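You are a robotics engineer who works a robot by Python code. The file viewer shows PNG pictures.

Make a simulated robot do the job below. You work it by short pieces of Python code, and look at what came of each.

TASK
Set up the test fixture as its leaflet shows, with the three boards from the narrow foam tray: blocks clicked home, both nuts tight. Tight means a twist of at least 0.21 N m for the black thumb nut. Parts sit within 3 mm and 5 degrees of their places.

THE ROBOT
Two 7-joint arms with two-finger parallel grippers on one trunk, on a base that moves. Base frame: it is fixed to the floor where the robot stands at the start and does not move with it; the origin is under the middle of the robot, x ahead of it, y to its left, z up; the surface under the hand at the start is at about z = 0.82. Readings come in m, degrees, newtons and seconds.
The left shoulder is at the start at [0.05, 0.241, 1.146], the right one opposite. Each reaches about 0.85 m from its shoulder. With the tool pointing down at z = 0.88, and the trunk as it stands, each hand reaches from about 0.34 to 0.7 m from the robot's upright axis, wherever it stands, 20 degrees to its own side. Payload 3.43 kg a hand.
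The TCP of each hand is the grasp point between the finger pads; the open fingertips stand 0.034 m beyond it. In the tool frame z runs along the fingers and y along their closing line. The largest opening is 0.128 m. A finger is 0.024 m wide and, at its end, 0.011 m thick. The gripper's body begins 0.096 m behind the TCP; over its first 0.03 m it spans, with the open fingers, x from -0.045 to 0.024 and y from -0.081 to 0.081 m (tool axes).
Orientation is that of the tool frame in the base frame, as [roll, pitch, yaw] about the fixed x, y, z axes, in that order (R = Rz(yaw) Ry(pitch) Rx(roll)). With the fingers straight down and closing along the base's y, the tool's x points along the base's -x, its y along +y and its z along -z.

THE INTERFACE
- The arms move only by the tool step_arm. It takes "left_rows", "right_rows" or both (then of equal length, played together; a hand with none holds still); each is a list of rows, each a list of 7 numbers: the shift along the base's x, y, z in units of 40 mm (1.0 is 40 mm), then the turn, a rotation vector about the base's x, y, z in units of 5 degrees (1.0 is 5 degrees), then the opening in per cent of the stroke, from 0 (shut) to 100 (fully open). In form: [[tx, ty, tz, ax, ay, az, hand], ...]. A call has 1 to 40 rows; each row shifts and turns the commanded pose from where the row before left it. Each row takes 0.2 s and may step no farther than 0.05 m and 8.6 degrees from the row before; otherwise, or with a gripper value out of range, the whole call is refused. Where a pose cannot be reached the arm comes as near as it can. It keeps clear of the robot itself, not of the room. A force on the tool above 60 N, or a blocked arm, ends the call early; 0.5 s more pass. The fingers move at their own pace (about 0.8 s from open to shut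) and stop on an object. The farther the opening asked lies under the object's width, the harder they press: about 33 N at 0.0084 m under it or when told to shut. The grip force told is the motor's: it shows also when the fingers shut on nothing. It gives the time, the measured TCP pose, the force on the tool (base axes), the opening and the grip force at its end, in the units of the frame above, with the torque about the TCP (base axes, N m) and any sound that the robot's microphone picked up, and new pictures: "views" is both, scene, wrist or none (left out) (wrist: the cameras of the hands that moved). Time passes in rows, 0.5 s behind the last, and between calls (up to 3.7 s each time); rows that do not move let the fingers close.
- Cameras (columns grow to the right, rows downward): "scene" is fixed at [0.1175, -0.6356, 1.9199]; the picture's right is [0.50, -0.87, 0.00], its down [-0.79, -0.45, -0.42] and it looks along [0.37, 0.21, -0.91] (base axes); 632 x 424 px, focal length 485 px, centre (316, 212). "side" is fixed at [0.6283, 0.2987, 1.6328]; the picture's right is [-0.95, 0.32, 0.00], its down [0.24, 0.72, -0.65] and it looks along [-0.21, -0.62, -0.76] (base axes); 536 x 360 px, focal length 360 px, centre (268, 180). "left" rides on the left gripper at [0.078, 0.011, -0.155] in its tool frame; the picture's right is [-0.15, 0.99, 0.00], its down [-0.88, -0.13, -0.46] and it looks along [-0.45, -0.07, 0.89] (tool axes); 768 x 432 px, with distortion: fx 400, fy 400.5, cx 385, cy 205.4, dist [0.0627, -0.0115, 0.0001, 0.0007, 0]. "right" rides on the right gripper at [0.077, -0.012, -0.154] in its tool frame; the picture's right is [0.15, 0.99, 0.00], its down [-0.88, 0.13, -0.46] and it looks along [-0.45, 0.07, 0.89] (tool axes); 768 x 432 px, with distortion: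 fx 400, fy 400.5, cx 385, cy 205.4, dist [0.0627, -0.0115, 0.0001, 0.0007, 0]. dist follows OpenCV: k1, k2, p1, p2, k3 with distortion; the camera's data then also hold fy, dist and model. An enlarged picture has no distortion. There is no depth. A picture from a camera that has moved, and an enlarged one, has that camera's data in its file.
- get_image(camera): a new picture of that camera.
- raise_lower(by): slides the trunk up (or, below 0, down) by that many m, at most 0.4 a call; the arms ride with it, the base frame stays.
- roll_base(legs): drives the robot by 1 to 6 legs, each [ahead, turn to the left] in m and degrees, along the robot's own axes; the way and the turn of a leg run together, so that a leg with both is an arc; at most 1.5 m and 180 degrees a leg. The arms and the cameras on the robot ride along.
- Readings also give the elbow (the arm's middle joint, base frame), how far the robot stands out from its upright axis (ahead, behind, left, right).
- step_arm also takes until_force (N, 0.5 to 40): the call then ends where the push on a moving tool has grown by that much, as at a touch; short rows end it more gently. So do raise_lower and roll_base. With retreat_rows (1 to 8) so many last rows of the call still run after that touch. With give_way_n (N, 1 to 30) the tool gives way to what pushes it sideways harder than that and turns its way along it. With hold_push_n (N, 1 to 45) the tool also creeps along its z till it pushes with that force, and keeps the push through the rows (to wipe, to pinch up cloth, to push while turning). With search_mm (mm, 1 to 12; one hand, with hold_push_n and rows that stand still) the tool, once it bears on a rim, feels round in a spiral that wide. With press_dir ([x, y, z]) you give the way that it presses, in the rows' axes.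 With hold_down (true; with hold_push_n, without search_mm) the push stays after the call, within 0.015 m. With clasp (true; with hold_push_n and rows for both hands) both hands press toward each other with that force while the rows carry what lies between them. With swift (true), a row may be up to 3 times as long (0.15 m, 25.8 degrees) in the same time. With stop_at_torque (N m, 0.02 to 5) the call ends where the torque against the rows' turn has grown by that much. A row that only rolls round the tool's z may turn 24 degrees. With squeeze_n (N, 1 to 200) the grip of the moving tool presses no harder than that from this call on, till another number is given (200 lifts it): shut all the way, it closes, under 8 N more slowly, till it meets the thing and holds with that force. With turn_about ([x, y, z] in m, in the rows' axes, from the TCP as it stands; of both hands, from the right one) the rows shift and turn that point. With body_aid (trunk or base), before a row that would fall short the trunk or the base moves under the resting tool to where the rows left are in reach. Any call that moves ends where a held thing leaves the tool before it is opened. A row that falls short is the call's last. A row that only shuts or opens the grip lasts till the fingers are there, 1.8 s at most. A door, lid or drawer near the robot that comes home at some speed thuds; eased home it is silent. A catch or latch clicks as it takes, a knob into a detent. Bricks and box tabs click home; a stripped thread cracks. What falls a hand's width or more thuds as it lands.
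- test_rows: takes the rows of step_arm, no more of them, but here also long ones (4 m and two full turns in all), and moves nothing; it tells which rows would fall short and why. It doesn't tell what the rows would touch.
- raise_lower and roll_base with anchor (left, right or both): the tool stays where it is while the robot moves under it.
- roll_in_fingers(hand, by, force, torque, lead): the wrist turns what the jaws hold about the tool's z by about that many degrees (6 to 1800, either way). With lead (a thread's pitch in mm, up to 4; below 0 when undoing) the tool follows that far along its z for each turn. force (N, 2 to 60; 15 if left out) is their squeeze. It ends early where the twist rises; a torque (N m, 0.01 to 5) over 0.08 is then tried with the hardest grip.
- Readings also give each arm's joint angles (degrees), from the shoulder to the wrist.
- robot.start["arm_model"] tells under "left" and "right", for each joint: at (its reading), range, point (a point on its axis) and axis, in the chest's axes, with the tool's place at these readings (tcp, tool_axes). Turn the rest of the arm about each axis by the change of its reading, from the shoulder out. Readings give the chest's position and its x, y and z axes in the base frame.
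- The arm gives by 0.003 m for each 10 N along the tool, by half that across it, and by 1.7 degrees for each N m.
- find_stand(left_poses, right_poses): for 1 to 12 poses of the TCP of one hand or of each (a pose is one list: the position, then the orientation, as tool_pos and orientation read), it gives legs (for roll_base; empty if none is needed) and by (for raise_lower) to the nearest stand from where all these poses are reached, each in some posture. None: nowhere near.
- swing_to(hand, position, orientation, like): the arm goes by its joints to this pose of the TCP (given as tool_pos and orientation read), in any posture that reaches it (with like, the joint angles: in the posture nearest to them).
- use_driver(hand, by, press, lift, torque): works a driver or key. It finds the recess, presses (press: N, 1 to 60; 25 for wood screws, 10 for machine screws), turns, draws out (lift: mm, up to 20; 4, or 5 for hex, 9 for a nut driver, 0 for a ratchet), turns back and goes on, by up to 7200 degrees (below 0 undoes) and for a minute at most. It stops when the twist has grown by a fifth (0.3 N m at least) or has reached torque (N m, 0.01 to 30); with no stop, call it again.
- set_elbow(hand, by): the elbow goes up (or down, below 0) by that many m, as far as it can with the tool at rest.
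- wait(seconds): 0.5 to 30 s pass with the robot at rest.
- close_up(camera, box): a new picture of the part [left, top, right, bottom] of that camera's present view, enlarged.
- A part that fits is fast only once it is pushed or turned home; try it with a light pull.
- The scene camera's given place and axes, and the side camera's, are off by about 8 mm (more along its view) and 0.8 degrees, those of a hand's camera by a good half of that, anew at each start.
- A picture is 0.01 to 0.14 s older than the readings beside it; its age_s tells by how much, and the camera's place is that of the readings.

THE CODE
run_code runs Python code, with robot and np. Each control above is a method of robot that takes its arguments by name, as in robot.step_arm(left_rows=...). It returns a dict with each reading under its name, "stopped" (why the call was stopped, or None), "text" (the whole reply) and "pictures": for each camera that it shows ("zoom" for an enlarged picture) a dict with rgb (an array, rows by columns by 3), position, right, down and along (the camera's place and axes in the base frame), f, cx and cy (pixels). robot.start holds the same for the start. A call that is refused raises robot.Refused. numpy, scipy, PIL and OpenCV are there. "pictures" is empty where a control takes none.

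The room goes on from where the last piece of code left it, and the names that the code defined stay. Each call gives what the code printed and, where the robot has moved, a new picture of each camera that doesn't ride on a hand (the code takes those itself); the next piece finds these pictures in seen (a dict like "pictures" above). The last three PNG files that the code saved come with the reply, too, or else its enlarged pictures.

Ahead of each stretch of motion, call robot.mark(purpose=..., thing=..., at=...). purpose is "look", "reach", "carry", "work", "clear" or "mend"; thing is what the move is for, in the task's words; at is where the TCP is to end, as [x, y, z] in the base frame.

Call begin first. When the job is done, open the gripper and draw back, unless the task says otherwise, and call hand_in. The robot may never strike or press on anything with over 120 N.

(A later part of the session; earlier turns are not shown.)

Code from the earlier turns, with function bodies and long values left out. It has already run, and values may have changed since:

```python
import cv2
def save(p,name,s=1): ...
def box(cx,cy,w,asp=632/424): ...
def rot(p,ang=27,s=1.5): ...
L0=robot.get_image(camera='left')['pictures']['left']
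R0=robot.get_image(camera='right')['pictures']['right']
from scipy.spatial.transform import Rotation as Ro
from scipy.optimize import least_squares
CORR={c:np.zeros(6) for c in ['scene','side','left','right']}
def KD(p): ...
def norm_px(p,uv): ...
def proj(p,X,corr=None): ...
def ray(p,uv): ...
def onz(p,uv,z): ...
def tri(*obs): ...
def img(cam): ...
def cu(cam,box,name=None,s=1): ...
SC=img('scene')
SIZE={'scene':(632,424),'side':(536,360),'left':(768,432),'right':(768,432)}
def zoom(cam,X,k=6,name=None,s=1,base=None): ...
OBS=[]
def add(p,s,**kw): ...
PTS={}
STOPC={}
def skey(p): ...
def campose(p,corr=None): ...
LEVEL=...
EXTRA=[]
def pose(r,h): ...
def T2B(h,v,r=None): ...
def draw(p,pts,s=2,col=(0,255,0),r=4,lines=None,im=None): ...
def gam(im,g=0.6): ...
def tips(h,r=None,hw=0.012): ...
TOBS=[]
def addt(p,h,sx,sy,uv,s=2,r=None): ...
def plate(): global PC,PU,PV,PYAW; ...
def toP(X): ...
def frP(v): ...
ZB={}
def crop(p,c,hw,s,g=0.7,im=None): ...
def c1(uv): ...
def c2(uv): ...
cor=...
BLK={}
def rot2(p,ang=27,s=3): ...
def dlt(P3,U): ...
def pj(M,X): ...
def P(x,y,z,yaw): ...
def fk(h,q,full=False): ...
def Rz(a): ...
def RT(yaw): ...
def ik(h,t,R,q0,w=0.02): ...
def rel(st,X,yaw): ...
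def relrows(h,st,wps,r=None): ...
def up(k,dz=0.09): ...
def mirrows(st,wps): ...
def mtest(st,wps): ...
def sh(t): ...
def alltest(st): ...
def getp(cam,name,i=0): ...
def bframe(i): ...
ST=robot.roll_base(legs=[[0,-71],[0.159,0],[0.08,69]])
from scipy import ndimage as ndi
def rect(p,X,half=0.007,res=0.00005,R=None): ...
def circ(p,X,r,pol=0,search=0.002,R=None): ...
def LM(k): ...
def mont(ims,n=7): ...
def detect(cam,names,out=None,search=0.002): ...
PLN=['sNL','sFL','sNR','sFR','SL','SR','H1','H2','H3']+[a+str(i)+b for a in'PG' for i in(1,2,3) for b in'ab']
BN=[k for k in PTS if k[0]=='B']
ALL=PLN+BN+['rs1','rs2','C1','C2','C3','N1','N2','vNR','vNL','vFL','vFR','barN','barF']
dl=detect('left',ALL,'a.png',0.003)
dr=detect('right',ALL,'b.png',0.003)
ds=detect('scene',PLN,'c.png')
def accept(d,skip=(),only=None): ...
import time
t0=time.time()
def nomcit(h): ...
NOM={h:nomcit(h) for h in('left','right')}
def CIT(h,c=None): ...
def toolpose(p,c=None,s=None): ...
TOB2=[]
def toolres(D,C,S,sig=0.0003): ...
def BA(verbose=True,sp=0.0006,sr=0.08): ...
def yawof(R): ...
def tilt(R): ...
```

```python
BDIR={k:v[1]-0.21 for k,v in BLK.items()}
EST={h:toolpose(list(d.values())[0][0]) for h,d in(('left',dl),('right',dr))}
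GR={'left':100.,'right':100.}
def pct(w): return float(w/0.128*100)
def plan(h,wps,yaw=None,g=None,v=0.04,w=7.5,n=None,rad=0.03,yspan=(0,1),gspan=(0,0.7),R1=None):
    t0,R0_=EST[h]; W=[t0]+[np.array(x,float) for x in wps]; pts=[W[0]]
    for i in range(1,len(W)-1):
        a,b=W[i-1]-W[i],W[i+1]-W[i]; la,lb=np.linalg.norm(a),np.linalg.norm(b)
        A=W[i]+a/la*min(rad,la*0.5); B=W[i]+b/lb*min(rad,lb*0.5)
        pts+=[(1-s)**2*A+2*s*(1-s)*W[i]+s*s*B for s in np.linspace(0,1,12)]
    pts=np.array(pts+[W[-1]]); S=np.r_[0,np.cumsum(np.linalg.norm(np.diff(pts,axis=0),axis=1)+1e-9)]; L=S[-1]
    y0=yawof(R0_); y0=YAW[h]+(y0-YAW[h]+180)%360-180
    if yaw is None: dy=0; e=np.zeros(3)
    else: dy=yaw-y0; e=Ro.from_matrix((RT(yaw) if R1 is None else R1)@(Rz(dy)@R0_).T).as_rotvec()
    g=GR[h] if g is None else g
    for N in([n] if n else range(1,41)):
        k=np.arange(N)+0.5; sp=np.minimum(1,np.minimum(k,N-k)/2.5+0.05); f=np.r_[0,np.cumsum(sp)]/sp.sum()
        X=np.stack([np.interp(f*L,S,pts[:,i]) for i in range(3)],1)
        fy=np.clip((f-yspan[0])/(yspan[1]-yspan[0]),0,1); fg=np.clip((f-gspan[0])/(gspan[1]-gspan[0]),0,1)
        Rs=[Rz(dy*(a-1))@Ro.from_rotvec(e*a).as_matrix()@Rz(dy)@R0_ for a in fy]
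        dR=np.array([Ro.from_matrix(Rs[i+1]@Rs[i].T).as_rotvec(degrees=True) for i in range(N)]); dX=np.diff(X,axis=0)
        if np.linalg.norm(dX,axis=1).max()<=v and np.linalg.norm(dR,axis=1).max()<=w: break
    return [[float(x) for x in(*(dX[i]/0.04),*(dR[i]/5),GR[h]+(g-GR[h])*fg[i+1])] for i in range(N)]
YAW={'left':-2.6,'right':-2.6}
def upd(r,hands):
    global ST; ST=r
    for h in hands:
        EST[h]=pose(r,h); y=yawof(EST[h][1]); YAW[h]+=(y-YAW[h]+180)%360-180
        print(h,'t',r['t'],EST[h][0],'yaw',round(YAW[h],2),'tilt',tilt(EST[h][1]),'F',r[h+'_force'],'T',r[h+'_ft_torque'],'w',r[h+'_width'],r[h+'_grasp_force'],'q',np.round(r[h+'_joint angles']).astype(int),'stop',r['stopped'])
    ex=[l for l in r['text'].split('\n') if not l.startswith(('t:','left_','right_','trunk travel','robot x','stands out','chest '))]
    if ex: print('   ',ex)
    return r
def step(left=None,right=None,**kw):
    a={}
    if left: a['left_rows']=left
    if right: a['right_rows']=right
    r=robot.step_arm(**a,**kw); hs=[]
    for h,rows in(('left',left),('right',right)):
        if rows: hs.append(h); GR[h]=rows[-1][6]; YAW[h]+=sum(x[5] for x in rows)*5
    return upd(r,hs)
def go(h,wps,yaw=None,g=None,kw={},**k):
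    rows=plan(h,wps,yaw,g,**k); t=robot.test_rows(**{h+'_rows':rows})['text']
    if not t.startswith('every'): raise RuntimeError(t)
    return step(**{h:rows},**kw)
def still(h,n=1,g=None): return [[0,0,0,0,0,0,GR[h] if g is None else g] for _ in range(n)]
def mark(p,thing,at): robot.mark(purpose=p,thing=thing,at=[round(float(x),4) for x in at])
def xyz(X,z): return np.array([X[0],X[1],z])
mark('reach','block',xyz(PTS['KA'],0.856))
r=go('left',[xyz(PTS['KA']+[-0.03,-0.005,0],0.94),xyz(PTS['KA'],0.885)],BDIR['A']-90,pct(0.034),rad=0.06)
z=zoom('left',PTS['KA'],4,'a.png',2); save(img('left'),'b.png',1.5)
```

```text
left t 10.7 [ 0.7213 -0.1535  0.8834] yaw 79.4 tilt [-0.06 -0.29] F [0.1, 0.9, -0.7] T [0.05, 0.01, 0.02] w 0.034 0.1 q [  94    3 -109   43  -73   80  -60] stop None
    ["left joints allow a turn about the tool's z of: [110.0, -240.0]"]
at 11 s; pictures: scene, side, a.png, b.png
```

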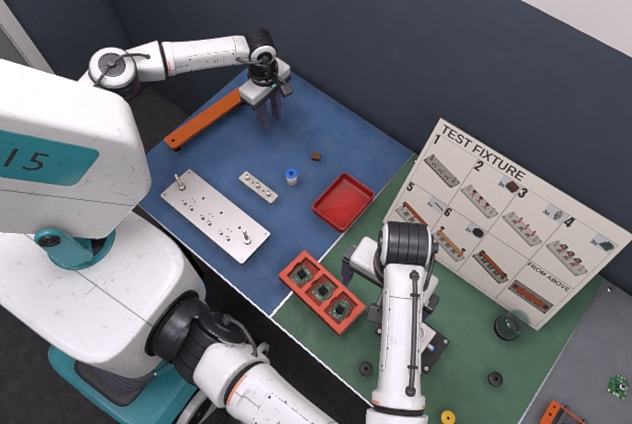

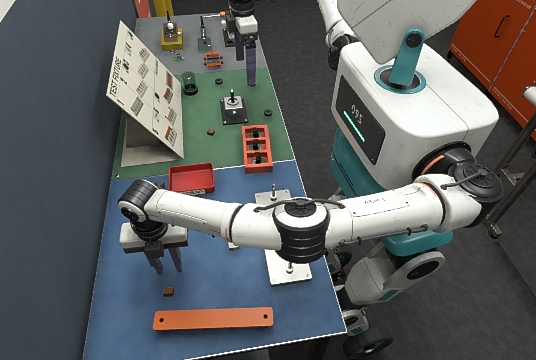

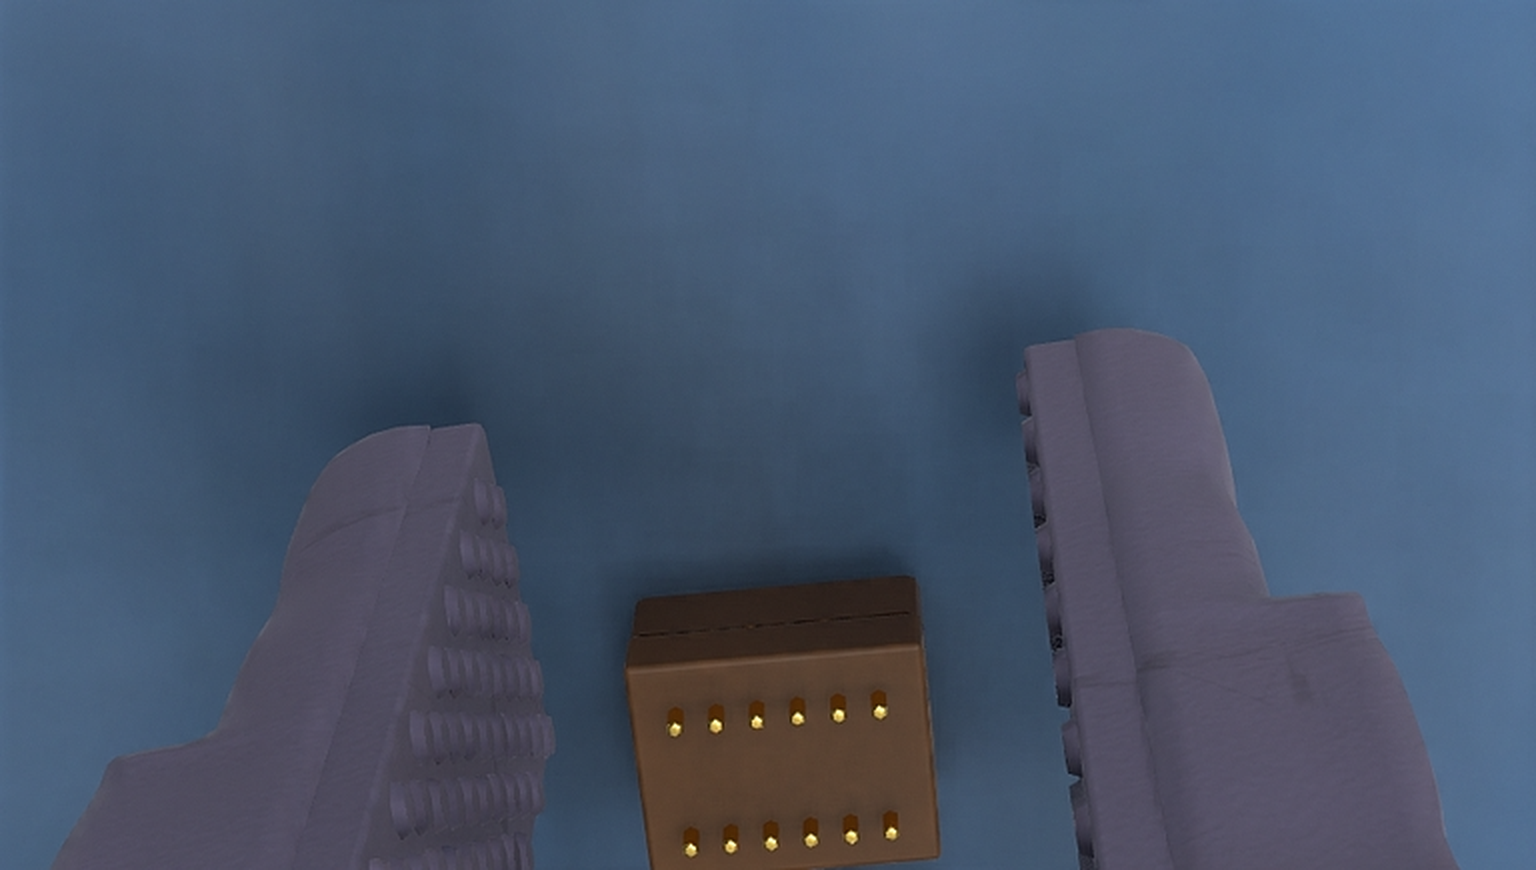

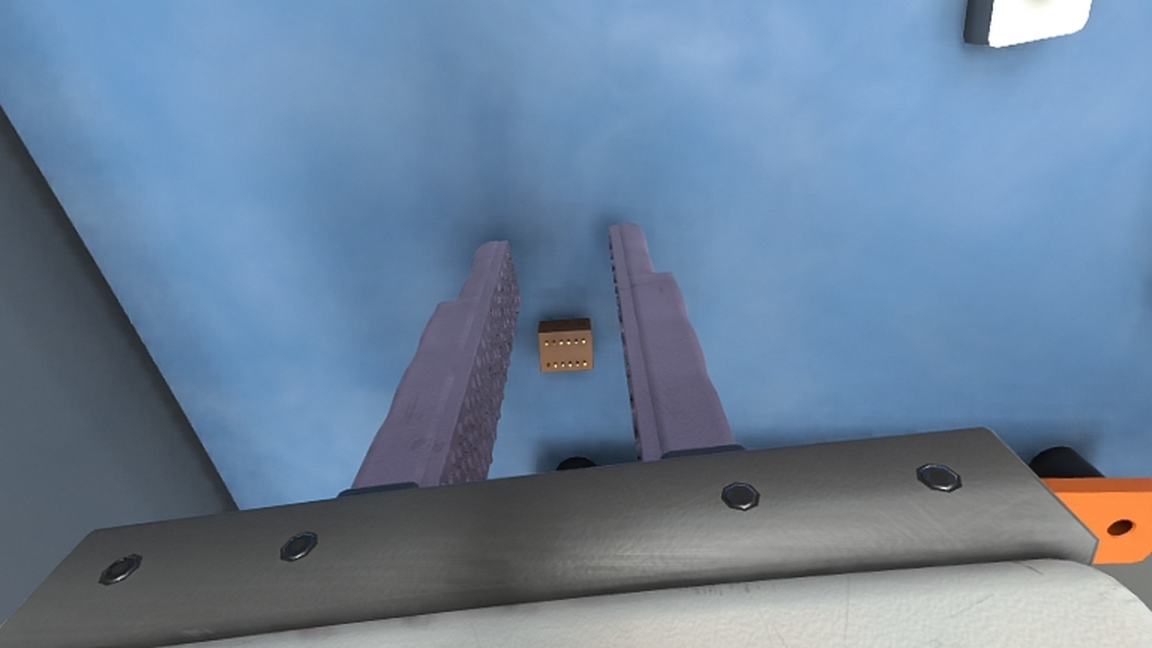

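```python
print(ST['text'])
def edgefit(p,segs,T,R,free=(0,1,5),sig=(3,1.2),pol=None):
    G=np.sqrt(p['rgb'].astype(float)); x=np.zeros(6)
    A=np.concatenate([np.linspace(a,b,max(4,int(np.linalg.norm(np.subtract(a,b))/0.0005))) for a,b in segs])
    Dd=np.concatenate([np.tile(np.subtract(b,a)/np.linalg.norm(np.subtract(b,a)),(max(4,int(np.linalg.norm(np.subtract(a,b))/0.0005)),1)) for a,b in segs])
    from scipy.optimize import minimize
    def PR(y):
        x=np.zeros(6); x[list(free)]=y; return T+R@x[:3]*1e-3,R@Ro.from_rotvec(x[3:]*3,degrees=True).as_matrix()
    y=np.zeros(len(free))
    for s in sig:
        gx=[ndi.gaussian_filter(G[...,c],s,order=(0,1)) for c in range(3)]; gy=[ndi.gaussian_filter(G[...,c],s,order=(1,0)) for c in range(3)]
        def f(y):
            t,Rr=PR(y); uv=proj(p,t+A@Rr.T)-0.5; d=proj(p,t+(A+Dd*1e-4)@Rr.T)-0.5-uv; d/=np.linalg.norm(d,axis=1)[:,None]
            m=sum((ndi.map_coordinates(a,[uv[:,1],uv[:,0]],order=1)*-d[:,1]+ndi.map_coordinates(b,[uv[:,1],uv[:,0]],order=1)*d[:,0])**2 for a,b in zip(gx,gy))
            return -(m**0.25).mean()
        y=minimize(f,y,method='Nelder-Mead',options=dict(initial_simplex=np.vstack([y,y+np.eye(len(y))*0.15*s]),xatol=0.005,fatol=1e-5)).x
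    return PR(y)
BH=0.0124
def rectsegs(a,b,z,m=0.001): return [((sx*a,-b+m,z),(sx*a,b-m,z)) for sx in(-1,1)]+[((-a+m,sy*b,z),(a-m,sy*b,z)) for sy in(-1,1)]
BSEG=rectsegs(0.0089,0.0109,0)
def boxlines(T,R,a,b,h):
    c=np.array([(a,b,0),(a,-b,0),(-a,-b,0),(-a,b,0),(a,b,0)]); return [T+c@R.T,T+(c[:2]+[0,0,h])@R.T]
Q=np.array([onz(z,np.array(u)/2,0.8325) for u in[(626,668),(922,645),(941,858)]]); X0=(Q[0]+Q[2])/2; d=Q[1]-Q[0]; y0=np.degrees(np.arctan2(d[1],d[0]))%180-90
z=zoom('left',X0,4); T,R=edgefit(z,BSEG,X0,RT(y0)); print(X0,y0,T,yawof(R))
save(gam(draw(z,[],2,lines=boxlines(T,R,.009,.011,BH))),'a.png')
zs_=zoom('side',T,6); T2,R2=edgefit(zs_,BSEG,T,R,sig=(1.5,0.8)); print('side',T2,yawof(R2))
s2=img('scene'); save(np.hstack([SC['rgb'],s2['rgb']]),'b.png')
for k in 'BC':
    zz=zoom('scene',PTS['K'+k],6); t,Rr=edgefit(zz,BSEG,PTS['K'+k],RT(BDIR[k]-90),sig=(1.5,0.8)); print(k,t-PTS['K'+k],yawof(Rr)+90)
```

```text
t: 10.7
left_tool_pos: [0.7213, -0.1535, 0.8834]
left_orientation: [-180.0, -0.3, -100.6]
left_force: [0.1, 0.9, -0.7]
left_ft_torque: [0.05, 0.01, 0.02]
left_width: 0.034
left_grasp_force: 0.1
left_joint angles: [94.1, 3.0, -108.8, 42.7, -73.2, 80.5, -60.4]
left_elbow: [0.4815, 0.0239, 1.1621]
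right_tool_pos: [0.3849, -0.6262, 1.0702]
right_orientation: [180.0, 0.0, 177.5]
right_force: [0.1, 0.4, 0.6]
right_ft_torque: [0.01, 0.0, 0.04]
right_width: 0.1279
right_grasp_force: 0.1
right_joint angles: [27.4, 107.9, -5.0, 120.4, 116.0, -101.2, 27.9]
right_elbow: [0.1127, -0.7337, 1.2379]
left joints allow a turn about the tool's z of: [110.0, -240.0]
trunk travel left (down, up): [-0.318, 0.083]
robot x, y, heading: [0.1128, -0.1993, -2.8]
stands out: [0.675, 0.28, 0.311, 0.606]
chest position: [0.1121, -0.1987, 1.1468]
chest axes: [[0.999, -0.0455, -0.0001], [0.0455, 0.999, -0.0002], [0.0001, 0.0002, 1.0]]
[ 0.7293 -0.1296  0.8325] 75.78619364345661 [ 0.7312 -0.1267  0.8325] 74.60356042924472
side [ 0.7327 -0.1287  0.8325] 73.15586191076534
B [-0.0001  0.0001  0.    ] 108.8222329053502
C [-0.0001  0.0012  0.    ] 146.93546081557778
at 11 s; pictures: a.png, b.png
```

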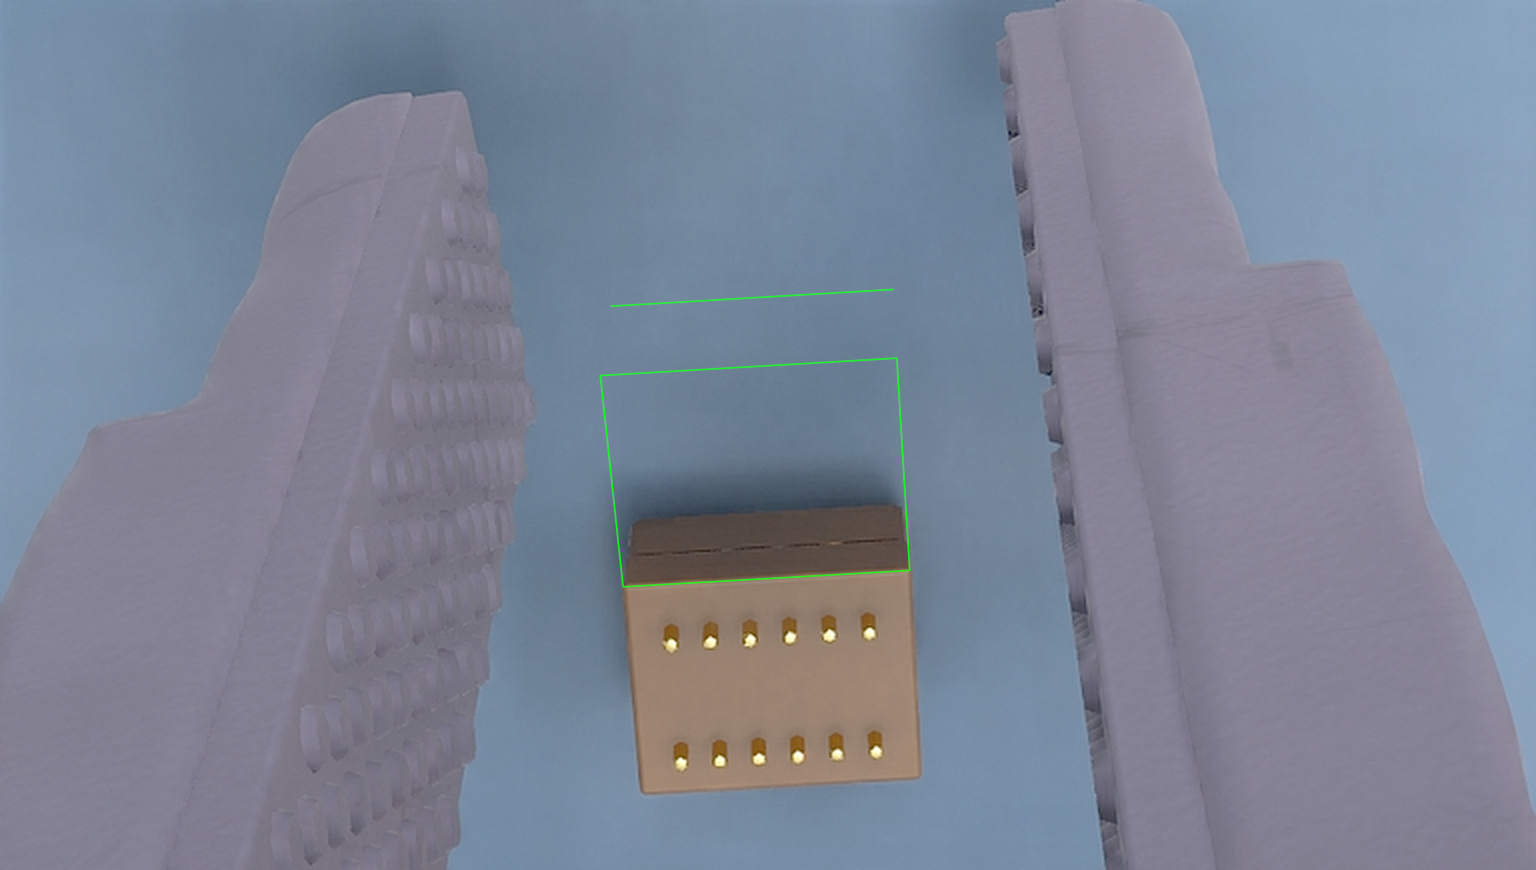

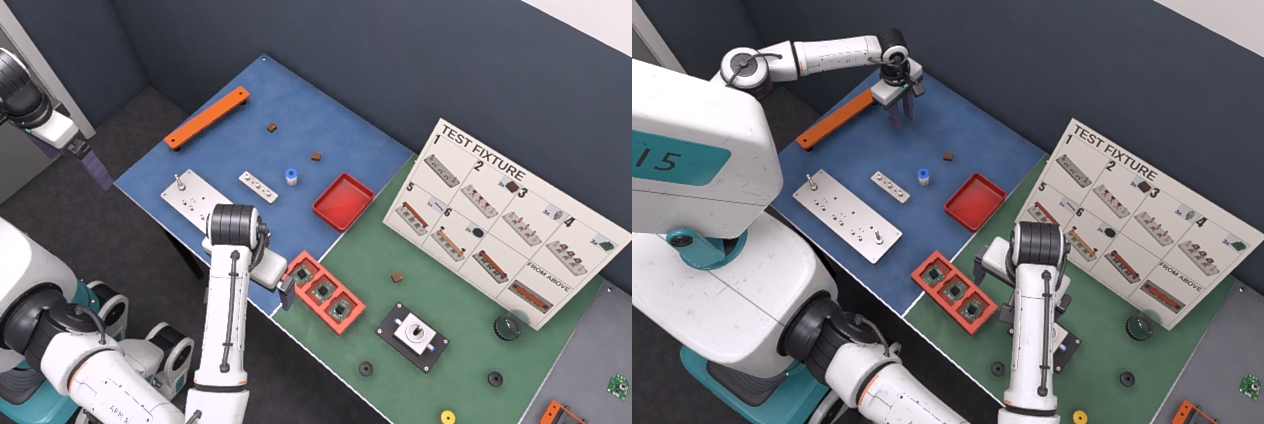

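```python
Q=np.array([onz(z,np.array(u)/2,0.8325) for u in[(624,586),(910,570),(921,778),(641,795)]]); X0=Q.mean(0)
T,R=edgefit(z,BSEG,X0,RT(74.6)); print(T,yawof(R))
z=zoom('left',T,4); T,R=edgefit(z,BSEG,T,R); print(T,yawof(R))
save(gam(draw(z,[],2,lines=boxlines(T,R,.009,.011,BH))),'a.png')
zs_=zoom('side',T,6); T2,R2=edgefit(zs_,BSEG,T,R,sig=(1.5,0.8)); print('side',T2,yawof(R2))
zz=zoom('side',PTS['KC'],6); t,Rr=edgefit(zz,BSEG,PTS['KC'],RT(BDIR['C']-90),sig=(1.5,0.8)); print('C',t-PTS['KC'],yawof(Rr)+90)
t,Rr=toolpose(z); print('tool by cam',t,yawof(Rr),tilt(Rr))
EST['left']=(t,Rr)
rows=plan('left',[xyz(T,0.883),xyz(T,0.8565)],yawof(R),v=0.02,rad=0.012,yspan=(0,0.6))
print(len(rows),robot.test_rows(left_rows=rows)['text'])
```

```text
[ 0.7358 -0.1095  0.8325] 74.48421307139229
[ 0.7358 -0.1095  0.8325] 74.41125026681216
side [ 0.7359 -0.1126  0.8325] 73.06465546016929
C [-0.0001 -0.0001  0.    ] 143.60554569874986
tool by cam [ 0.7212 -0.1531  0.8845] 79.26565683756692 [-0.14 -0.22]
6 every row is in reach
at 11 s; pictures: scene, side, a.png
```

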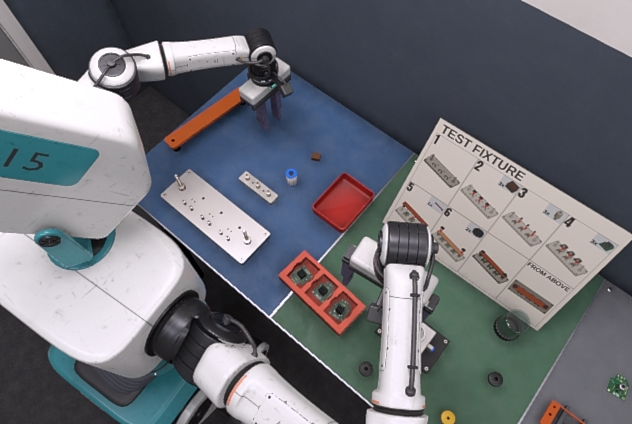

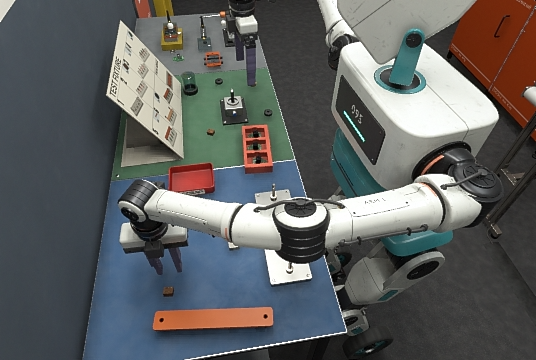

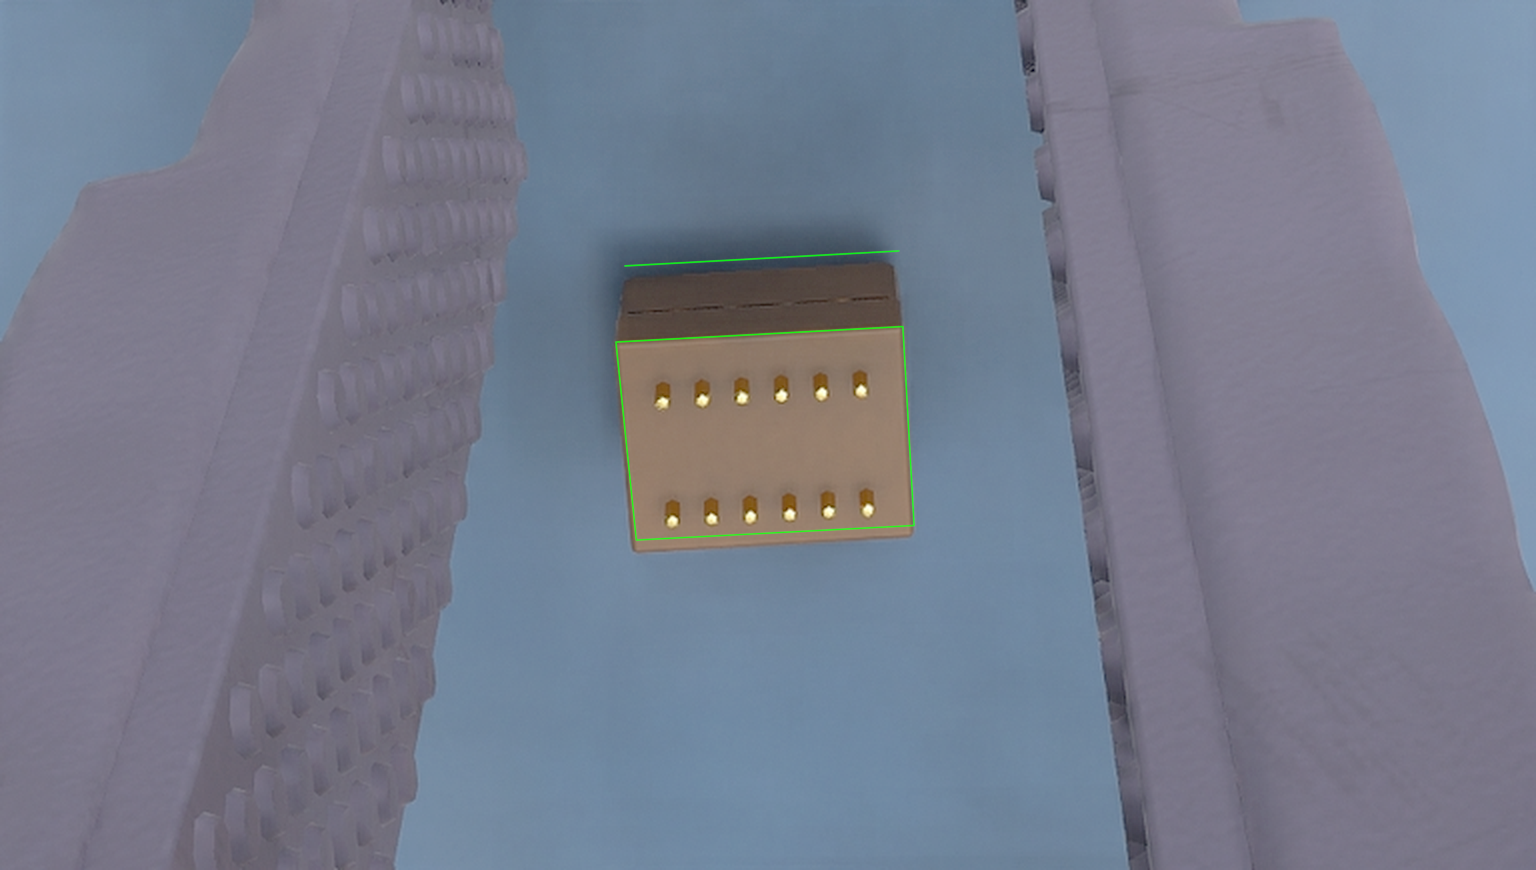

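```python
r=upd(robot.wait(seconds=0.5),['left'])
z=zoom('left',T,3); save(gam(draw(z,[],2,lines=boxlines(T,R,.009,.011,BH))),'a.png')
zs_=zoom('side',T,6); save(gam(draw(zs_,[],2,lines=boxlines(T,R,.009,.011,BH)[:1])),'b.png')
```

```text
left t 11.3 [ 0.7212 -0.1537  0.8838] yaw 79.3 tilt [-0.15 -0.28] F [0.2, -0.1, -0.1] T [0.0, 0.02, -0.03] w 0.034 0.0 q [  94    3 -109   43  -73   80  -60] stop None
at 11 s; pictures: scene, side, a.png, b.png
```

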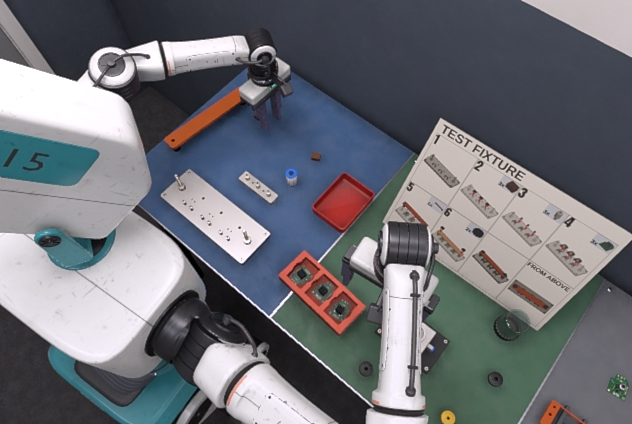

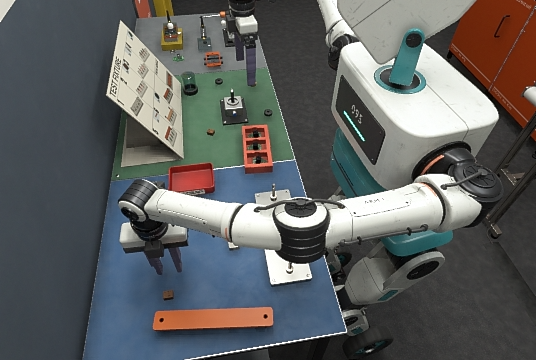

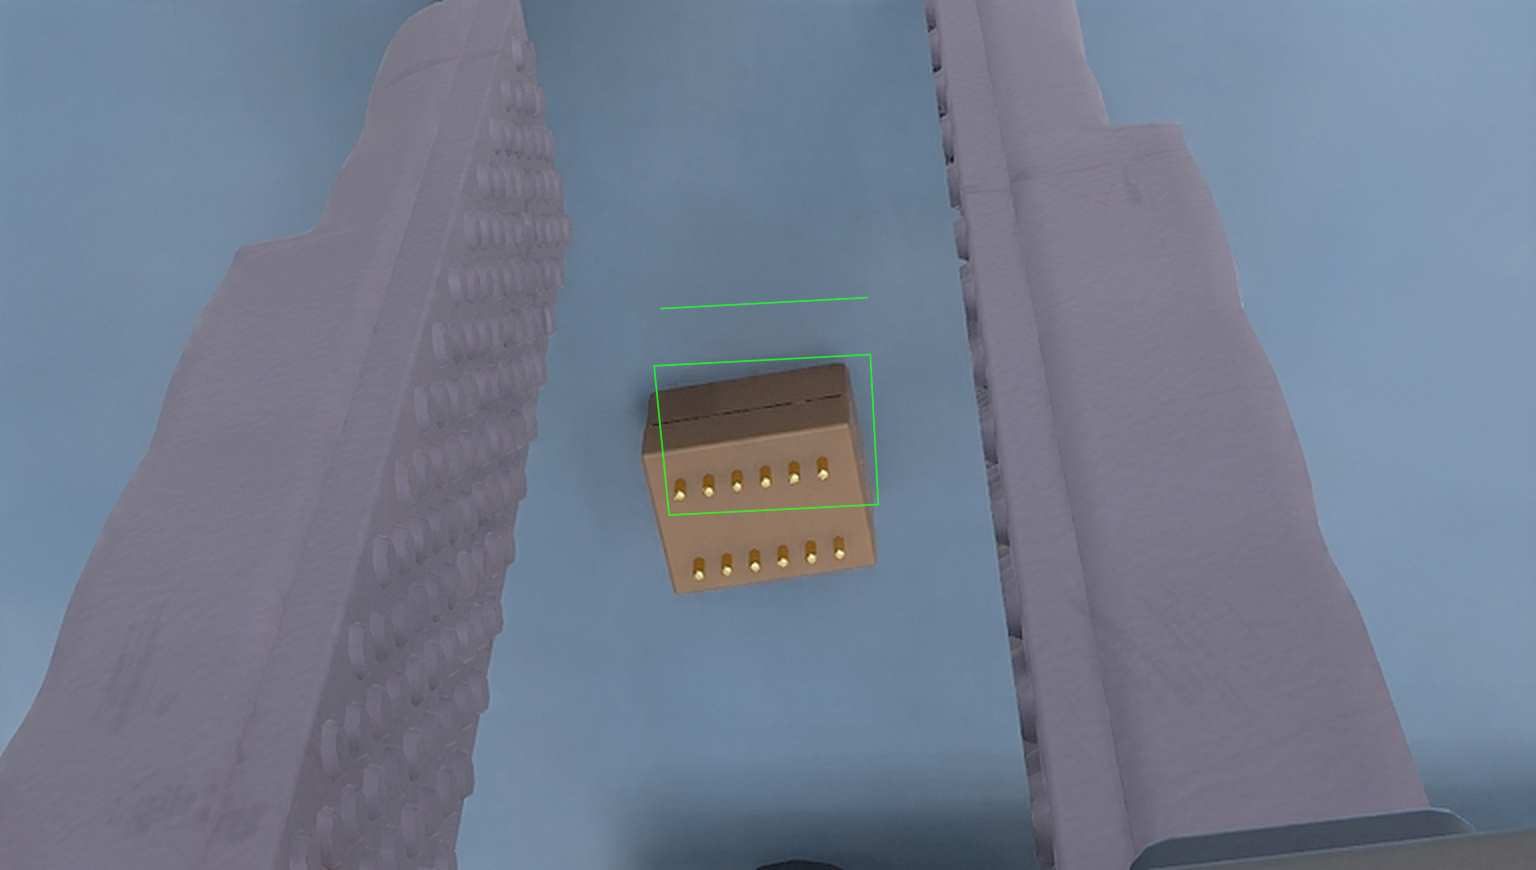

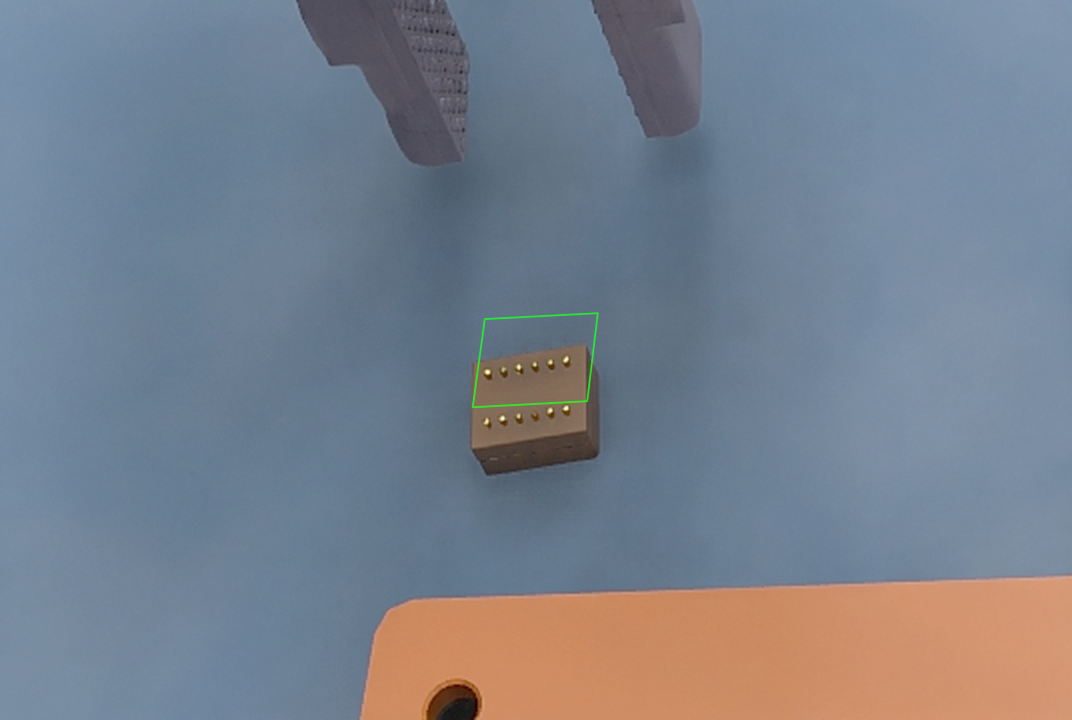

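```python
Q=np.array([onz(z,np.array(u)/2,0.8325) for u in[(643,456),(849,425),(876,563),(677,595)]]); X0=Q.mean(0)
T,R=edgefit(z,BSEG,X0,RT(68)); print(T,yawof(R))
z=zoom('left',T,4); T,R=edgefit(z,BSEG,T,R); print(T,yawof(R))
save(gam(draw(z,[],2,lines=boxlines(T,R,.009,.011,BH))),'a.png')
zs_=zoom('side',T,6); T2,R2=edgefit(zs_,BSEG,T,R,sig=(1.5,0.8)); print('side',T2,yawof(R2))
EST['left']=toolpose(z); print(EST['left'][0])
rows=plan('left',[xyz(T,0.883),xyz(T,0.8565)],yawof(R),v=0.02,rad=0.012,yspan=(0,0.6))
print(len(rows),robot.test_rows(left_rows=rows)['text'])
```

```text
[ 0.7397 -0.1012  0.8325] 81.15779123501535
[ 0.7397 -0.1012  0.8325] 81.14753432926351
side [ 0.7383 -0.1026  0.8325] 81.27233279464625
[ 0.7226 -0.1534  0.8841]
7 every row is in reach
at 11 s; pictures: scene, side, a.png
```

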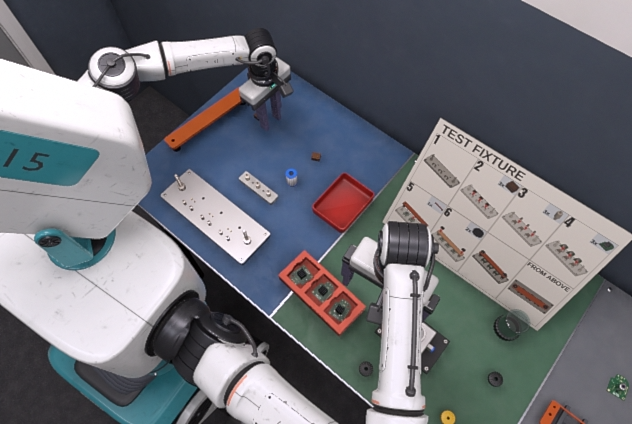

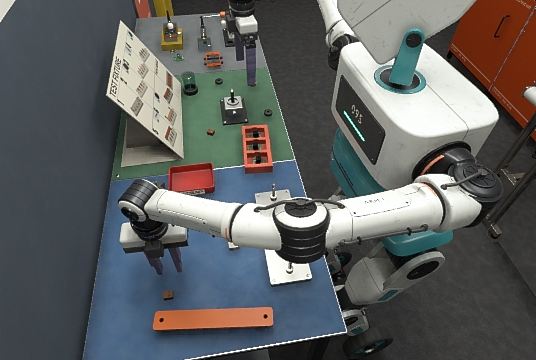

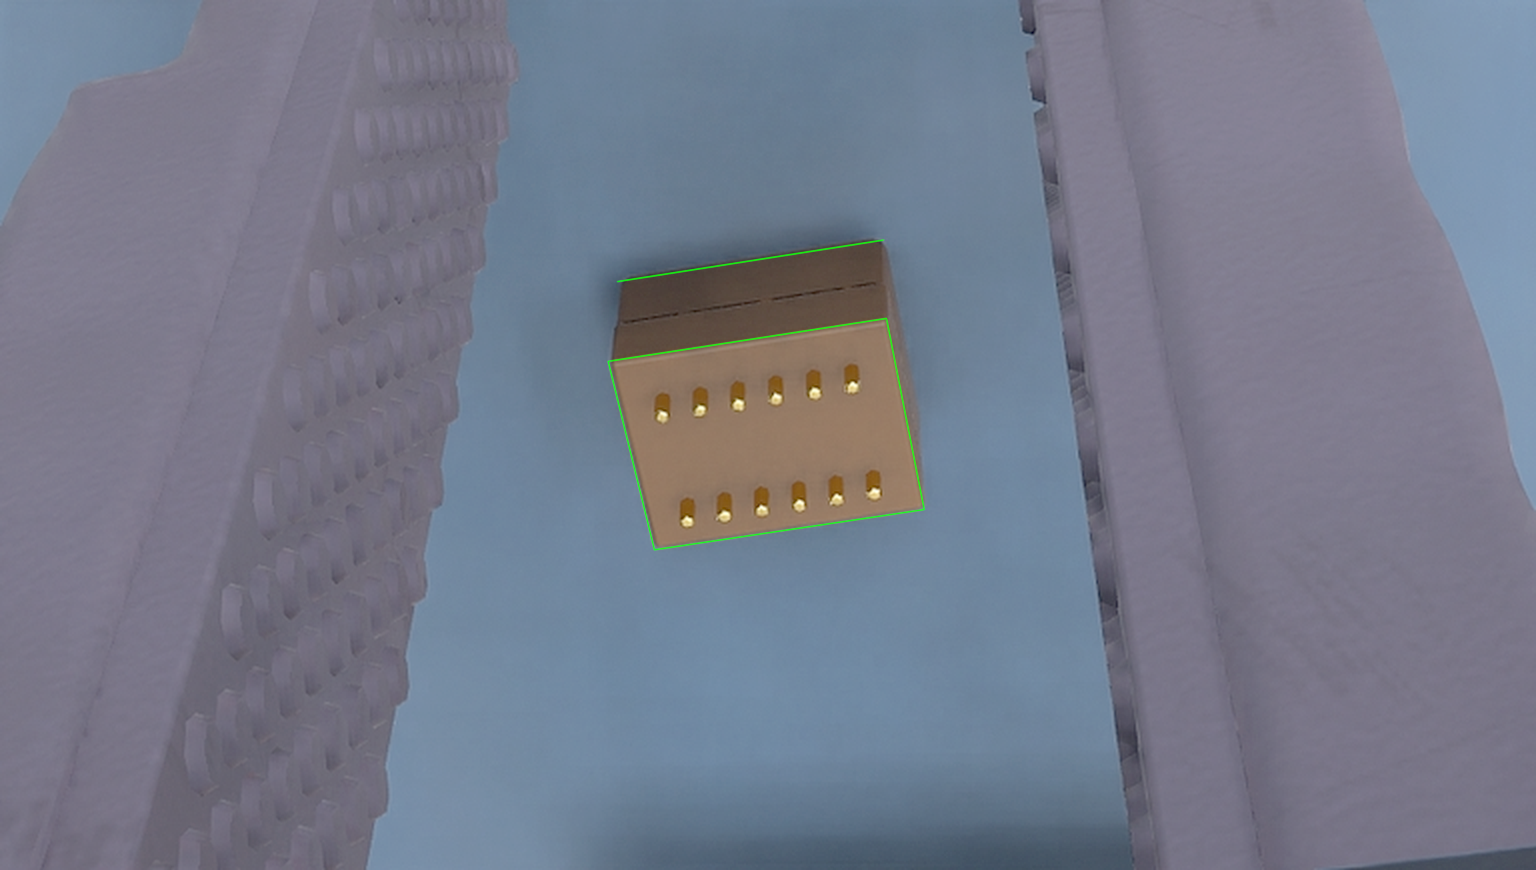

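```python
mark('reach','block',xyz(T,0.8565))
r=step(left=rows)
def inhand(p,T,R):
    t,Rt=toolpose(p); return Rt.T@(T-t),Rt.T@R
z=zoom('left',T,4); T,R=edgefit(z,BSEG,T,R,sig=(8,3,1.2)); a,B=inhand(z,T,R); print(T,a*1e3,Ro.from_matrix(B).as_rotvec(degrees=True),toolpose(z)[0])
save(gam(draw(z,[],2,lines=boxlines(T,R,.009,.011,BH))),'a.png')
zs_=zoom('side',T,6); save(gam(draw(zs_,tips('left',hw=0.0117),2)),'b.png')
```

```text
left t 13.0 [ 0.7376 -0.1021  0.8572] yaw 81.1 tilt [-0.3   0.05] F [0.1, 1.0, -0.9] T [-0.02, 0.0, 0.01] w 0.034 0.2 q [  91    7 -109   40  -74   79  -65] stop None
    ["left joints allow a turn about the tool's z of: [100.0, -240.0]"]
[ 0.7378 -0.101   0.8325] [-0.0207  0.6601 24.43  ] [ 0.1223 -0.0349  0.1069] [ 0.7385 -0.1011  0.8569]
at 13 s; pictures: scene, side, a.png, b.png
```

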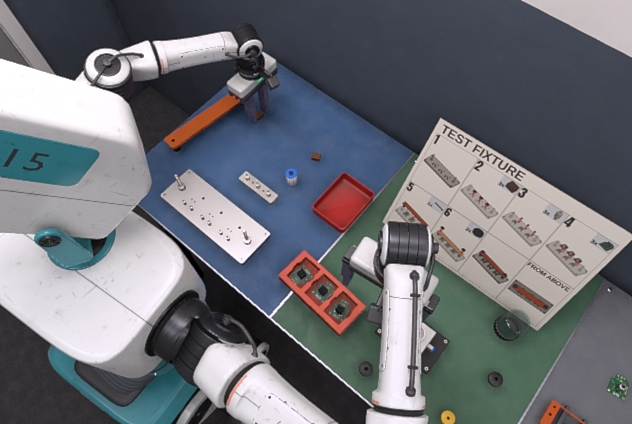

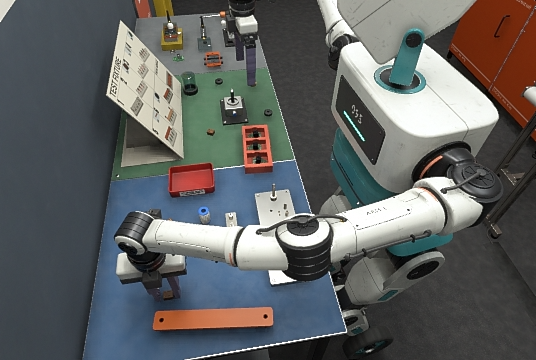

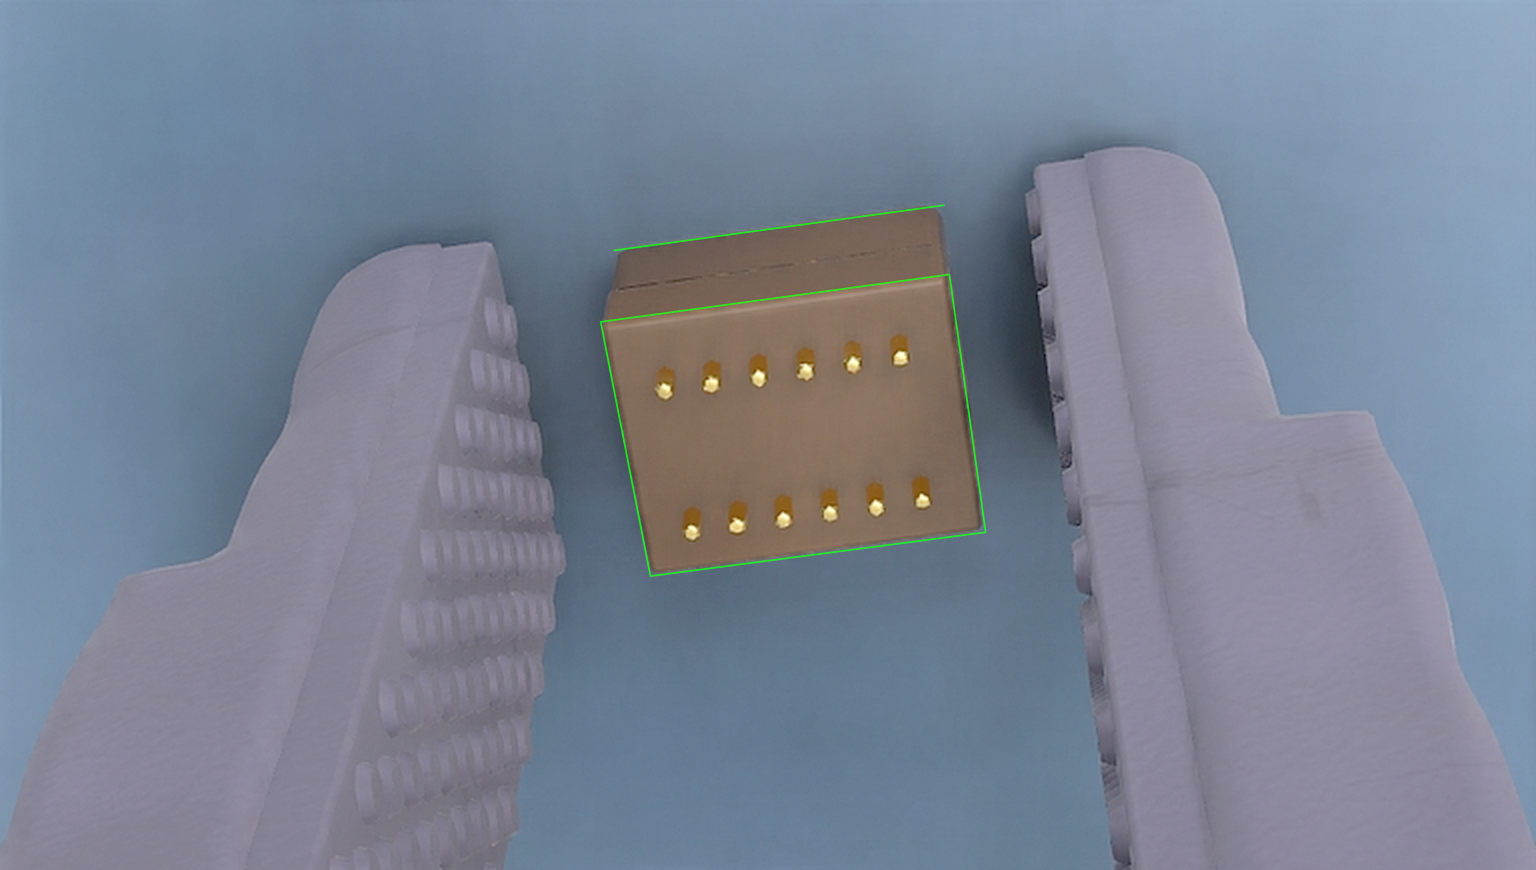

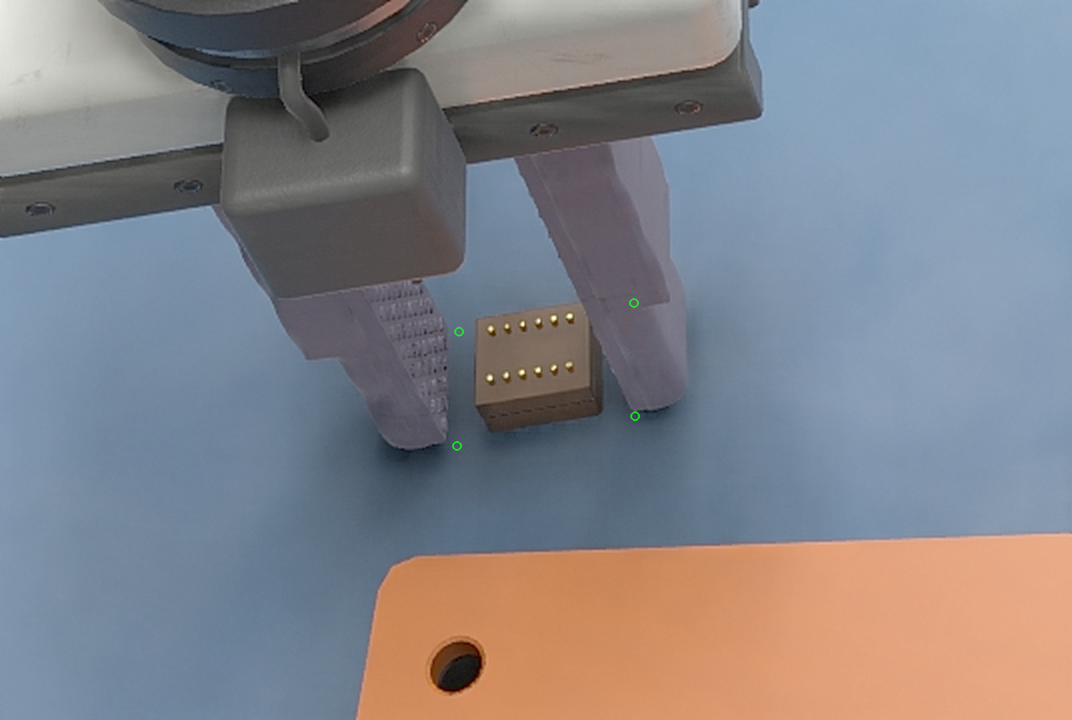

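```python
STN={1:0.062,2:0.0,3:-0.062}
def gold(i): return (PTS[f'G{i}a']+PTS[f'G{i}b'])/2
r=step(left=still('left',1,0))
HOLD=a.copy(); HOLD[1]=0
G=gold(1); mark('carry','block',xyz(G,0.873))
t=EST['left'][0]
r=go('left',[xyz(t,0.925),xyz(G,0.925),xyz(G,0.884)],PYAW,yspan=(0.08,0.8))
def locate(h,names,out=None,qmin=0.55,search=0.003,keep=False):
    d=detect(h,names,out,search)
    good={k:v for k,v in d.items() if v[2]>qmin*(0.7 if k[0] in 'BC' else 1)}
    p=list(d.values())[0][0]; key=skey(p)
    assert all(skey(v[0])==key for v in good.values())
    def f(s): return np.concatenate([(proj(z,PTS[k],CORR[h]+s)-uv)/0.6 for k,(z,uv,q,_) in good.items()]+[(s[:3]+np.cross(s[3:],[0,0,.173]))/0.0008,s[3:]/np.radians(0.08)])
    s=least_squares(f,np.zeros(6),x_scale=1e-3); s=least_squares(f,s.x,x_scale=1e-3,loss='cauchy',f_scale=2)
    STOPC[key]=s.x; e=np.linalg.norm(s.fun[:-6].reshape(-1,2),axis=1)*0.6
    print('loc',{k:round(float(x),1) for k,x in zip(good,e)},'corr',(s.fun[-6:-3]*0.8).round(2),np.degrees(s.x[3:]).round(2))
    if keep: accept(good,only=[k for k,x in zip(good,e) if x<2])
    EST[h]=toolpose(p); print('  tool',EST[h][0],yawof(EST[h][1]).round(2),tilt(EST[h][1]),'reading diff',((pose(ST,h)[0]-EST[h][0])*1e3).round(1))
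    return good
g=locate('left',PLN+['rs1','rs2'],'a.png',keep=True)
save(img('left'),'b.png',1.5)
def heldblock(h,out=None):
    t,Rt=EST[h]; T=t+Rt@HOLD; z=zoom(h,T,4); T,R=edgefit(z,BSEG,T,Rt,sig=(5,2.5,1.2)); a,B=inhand(z,T,R)
    print('in hand',(a*1e3).round(2),Ro.from_matrix(B).as_rotvec(degrees=True).round(2),'plate',(toP(T)*1e3).round(2),'yaw err',(yawof(R)-PYAW).round(2))
    if out: save(gam(draw(z,[PTS[k] for k in PLN],2,lines=boxlines(T,R,.009,.011,BH))),out)
    return T,R
T,R=heldblock('left','c.png')
```

```text
left t 13.8 [ 0.7376 -0.1022  0.8571] yaw 81.1 tilt [-0.2   0.03] F [0.3, 0.7, -0.5] T [0.01, 0.0, -0.02] w 0.0213 33.2 q [  91    7 -109   40  -74   79  -65] stop None
    ["left joints allow a turn about the tool's z of: [100.0, -240.0]"]
left t 18.0 [ 0.4356 -0.1116  0.8841] yaw -9.2 tilt [ 0.3  -0.05] F [-0.2, -0.7, 0.2] T [0.02, 0.01, 0.02] w 0.0213 32.7 q [ 104   32 -110  128  -88   73  -93] stop None
    ["left joints allow a turn about the tool's z of: [70.0, -280.0]"]
loc {'sNL': 0.1, 'sFL': 0.2, 'sFR': 0.3, 'SL': 0.5, 'H2': 0.6, 'H3': 0.8, 'P1a': 0.3, 'P1b': 0.1, 'P2a': 1.2, 'P2b': 0.7, 'P3a': 0.3, 'P3b': 0.3, 'G2a': 0.2, 'G2b': 0.1, 'G3a': 0.1, 'G3b': 0.5} corr [-0.75  0.1  -1.75] [-0.02 -0.03  0.11]
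  tool [ 0.4358 -0.1114  0.8857] -9.24 [ 0.26 -0.08] reading diff [-0.2 -0.2 -1.6]
in hand [-0.23  0.05 24.43] [-0.    0.    0.03] plate [-5.39 64.15 25.05] yaw err 0.22
at 18 s; pictures: scene, side, a.png, b.png, c.png
```

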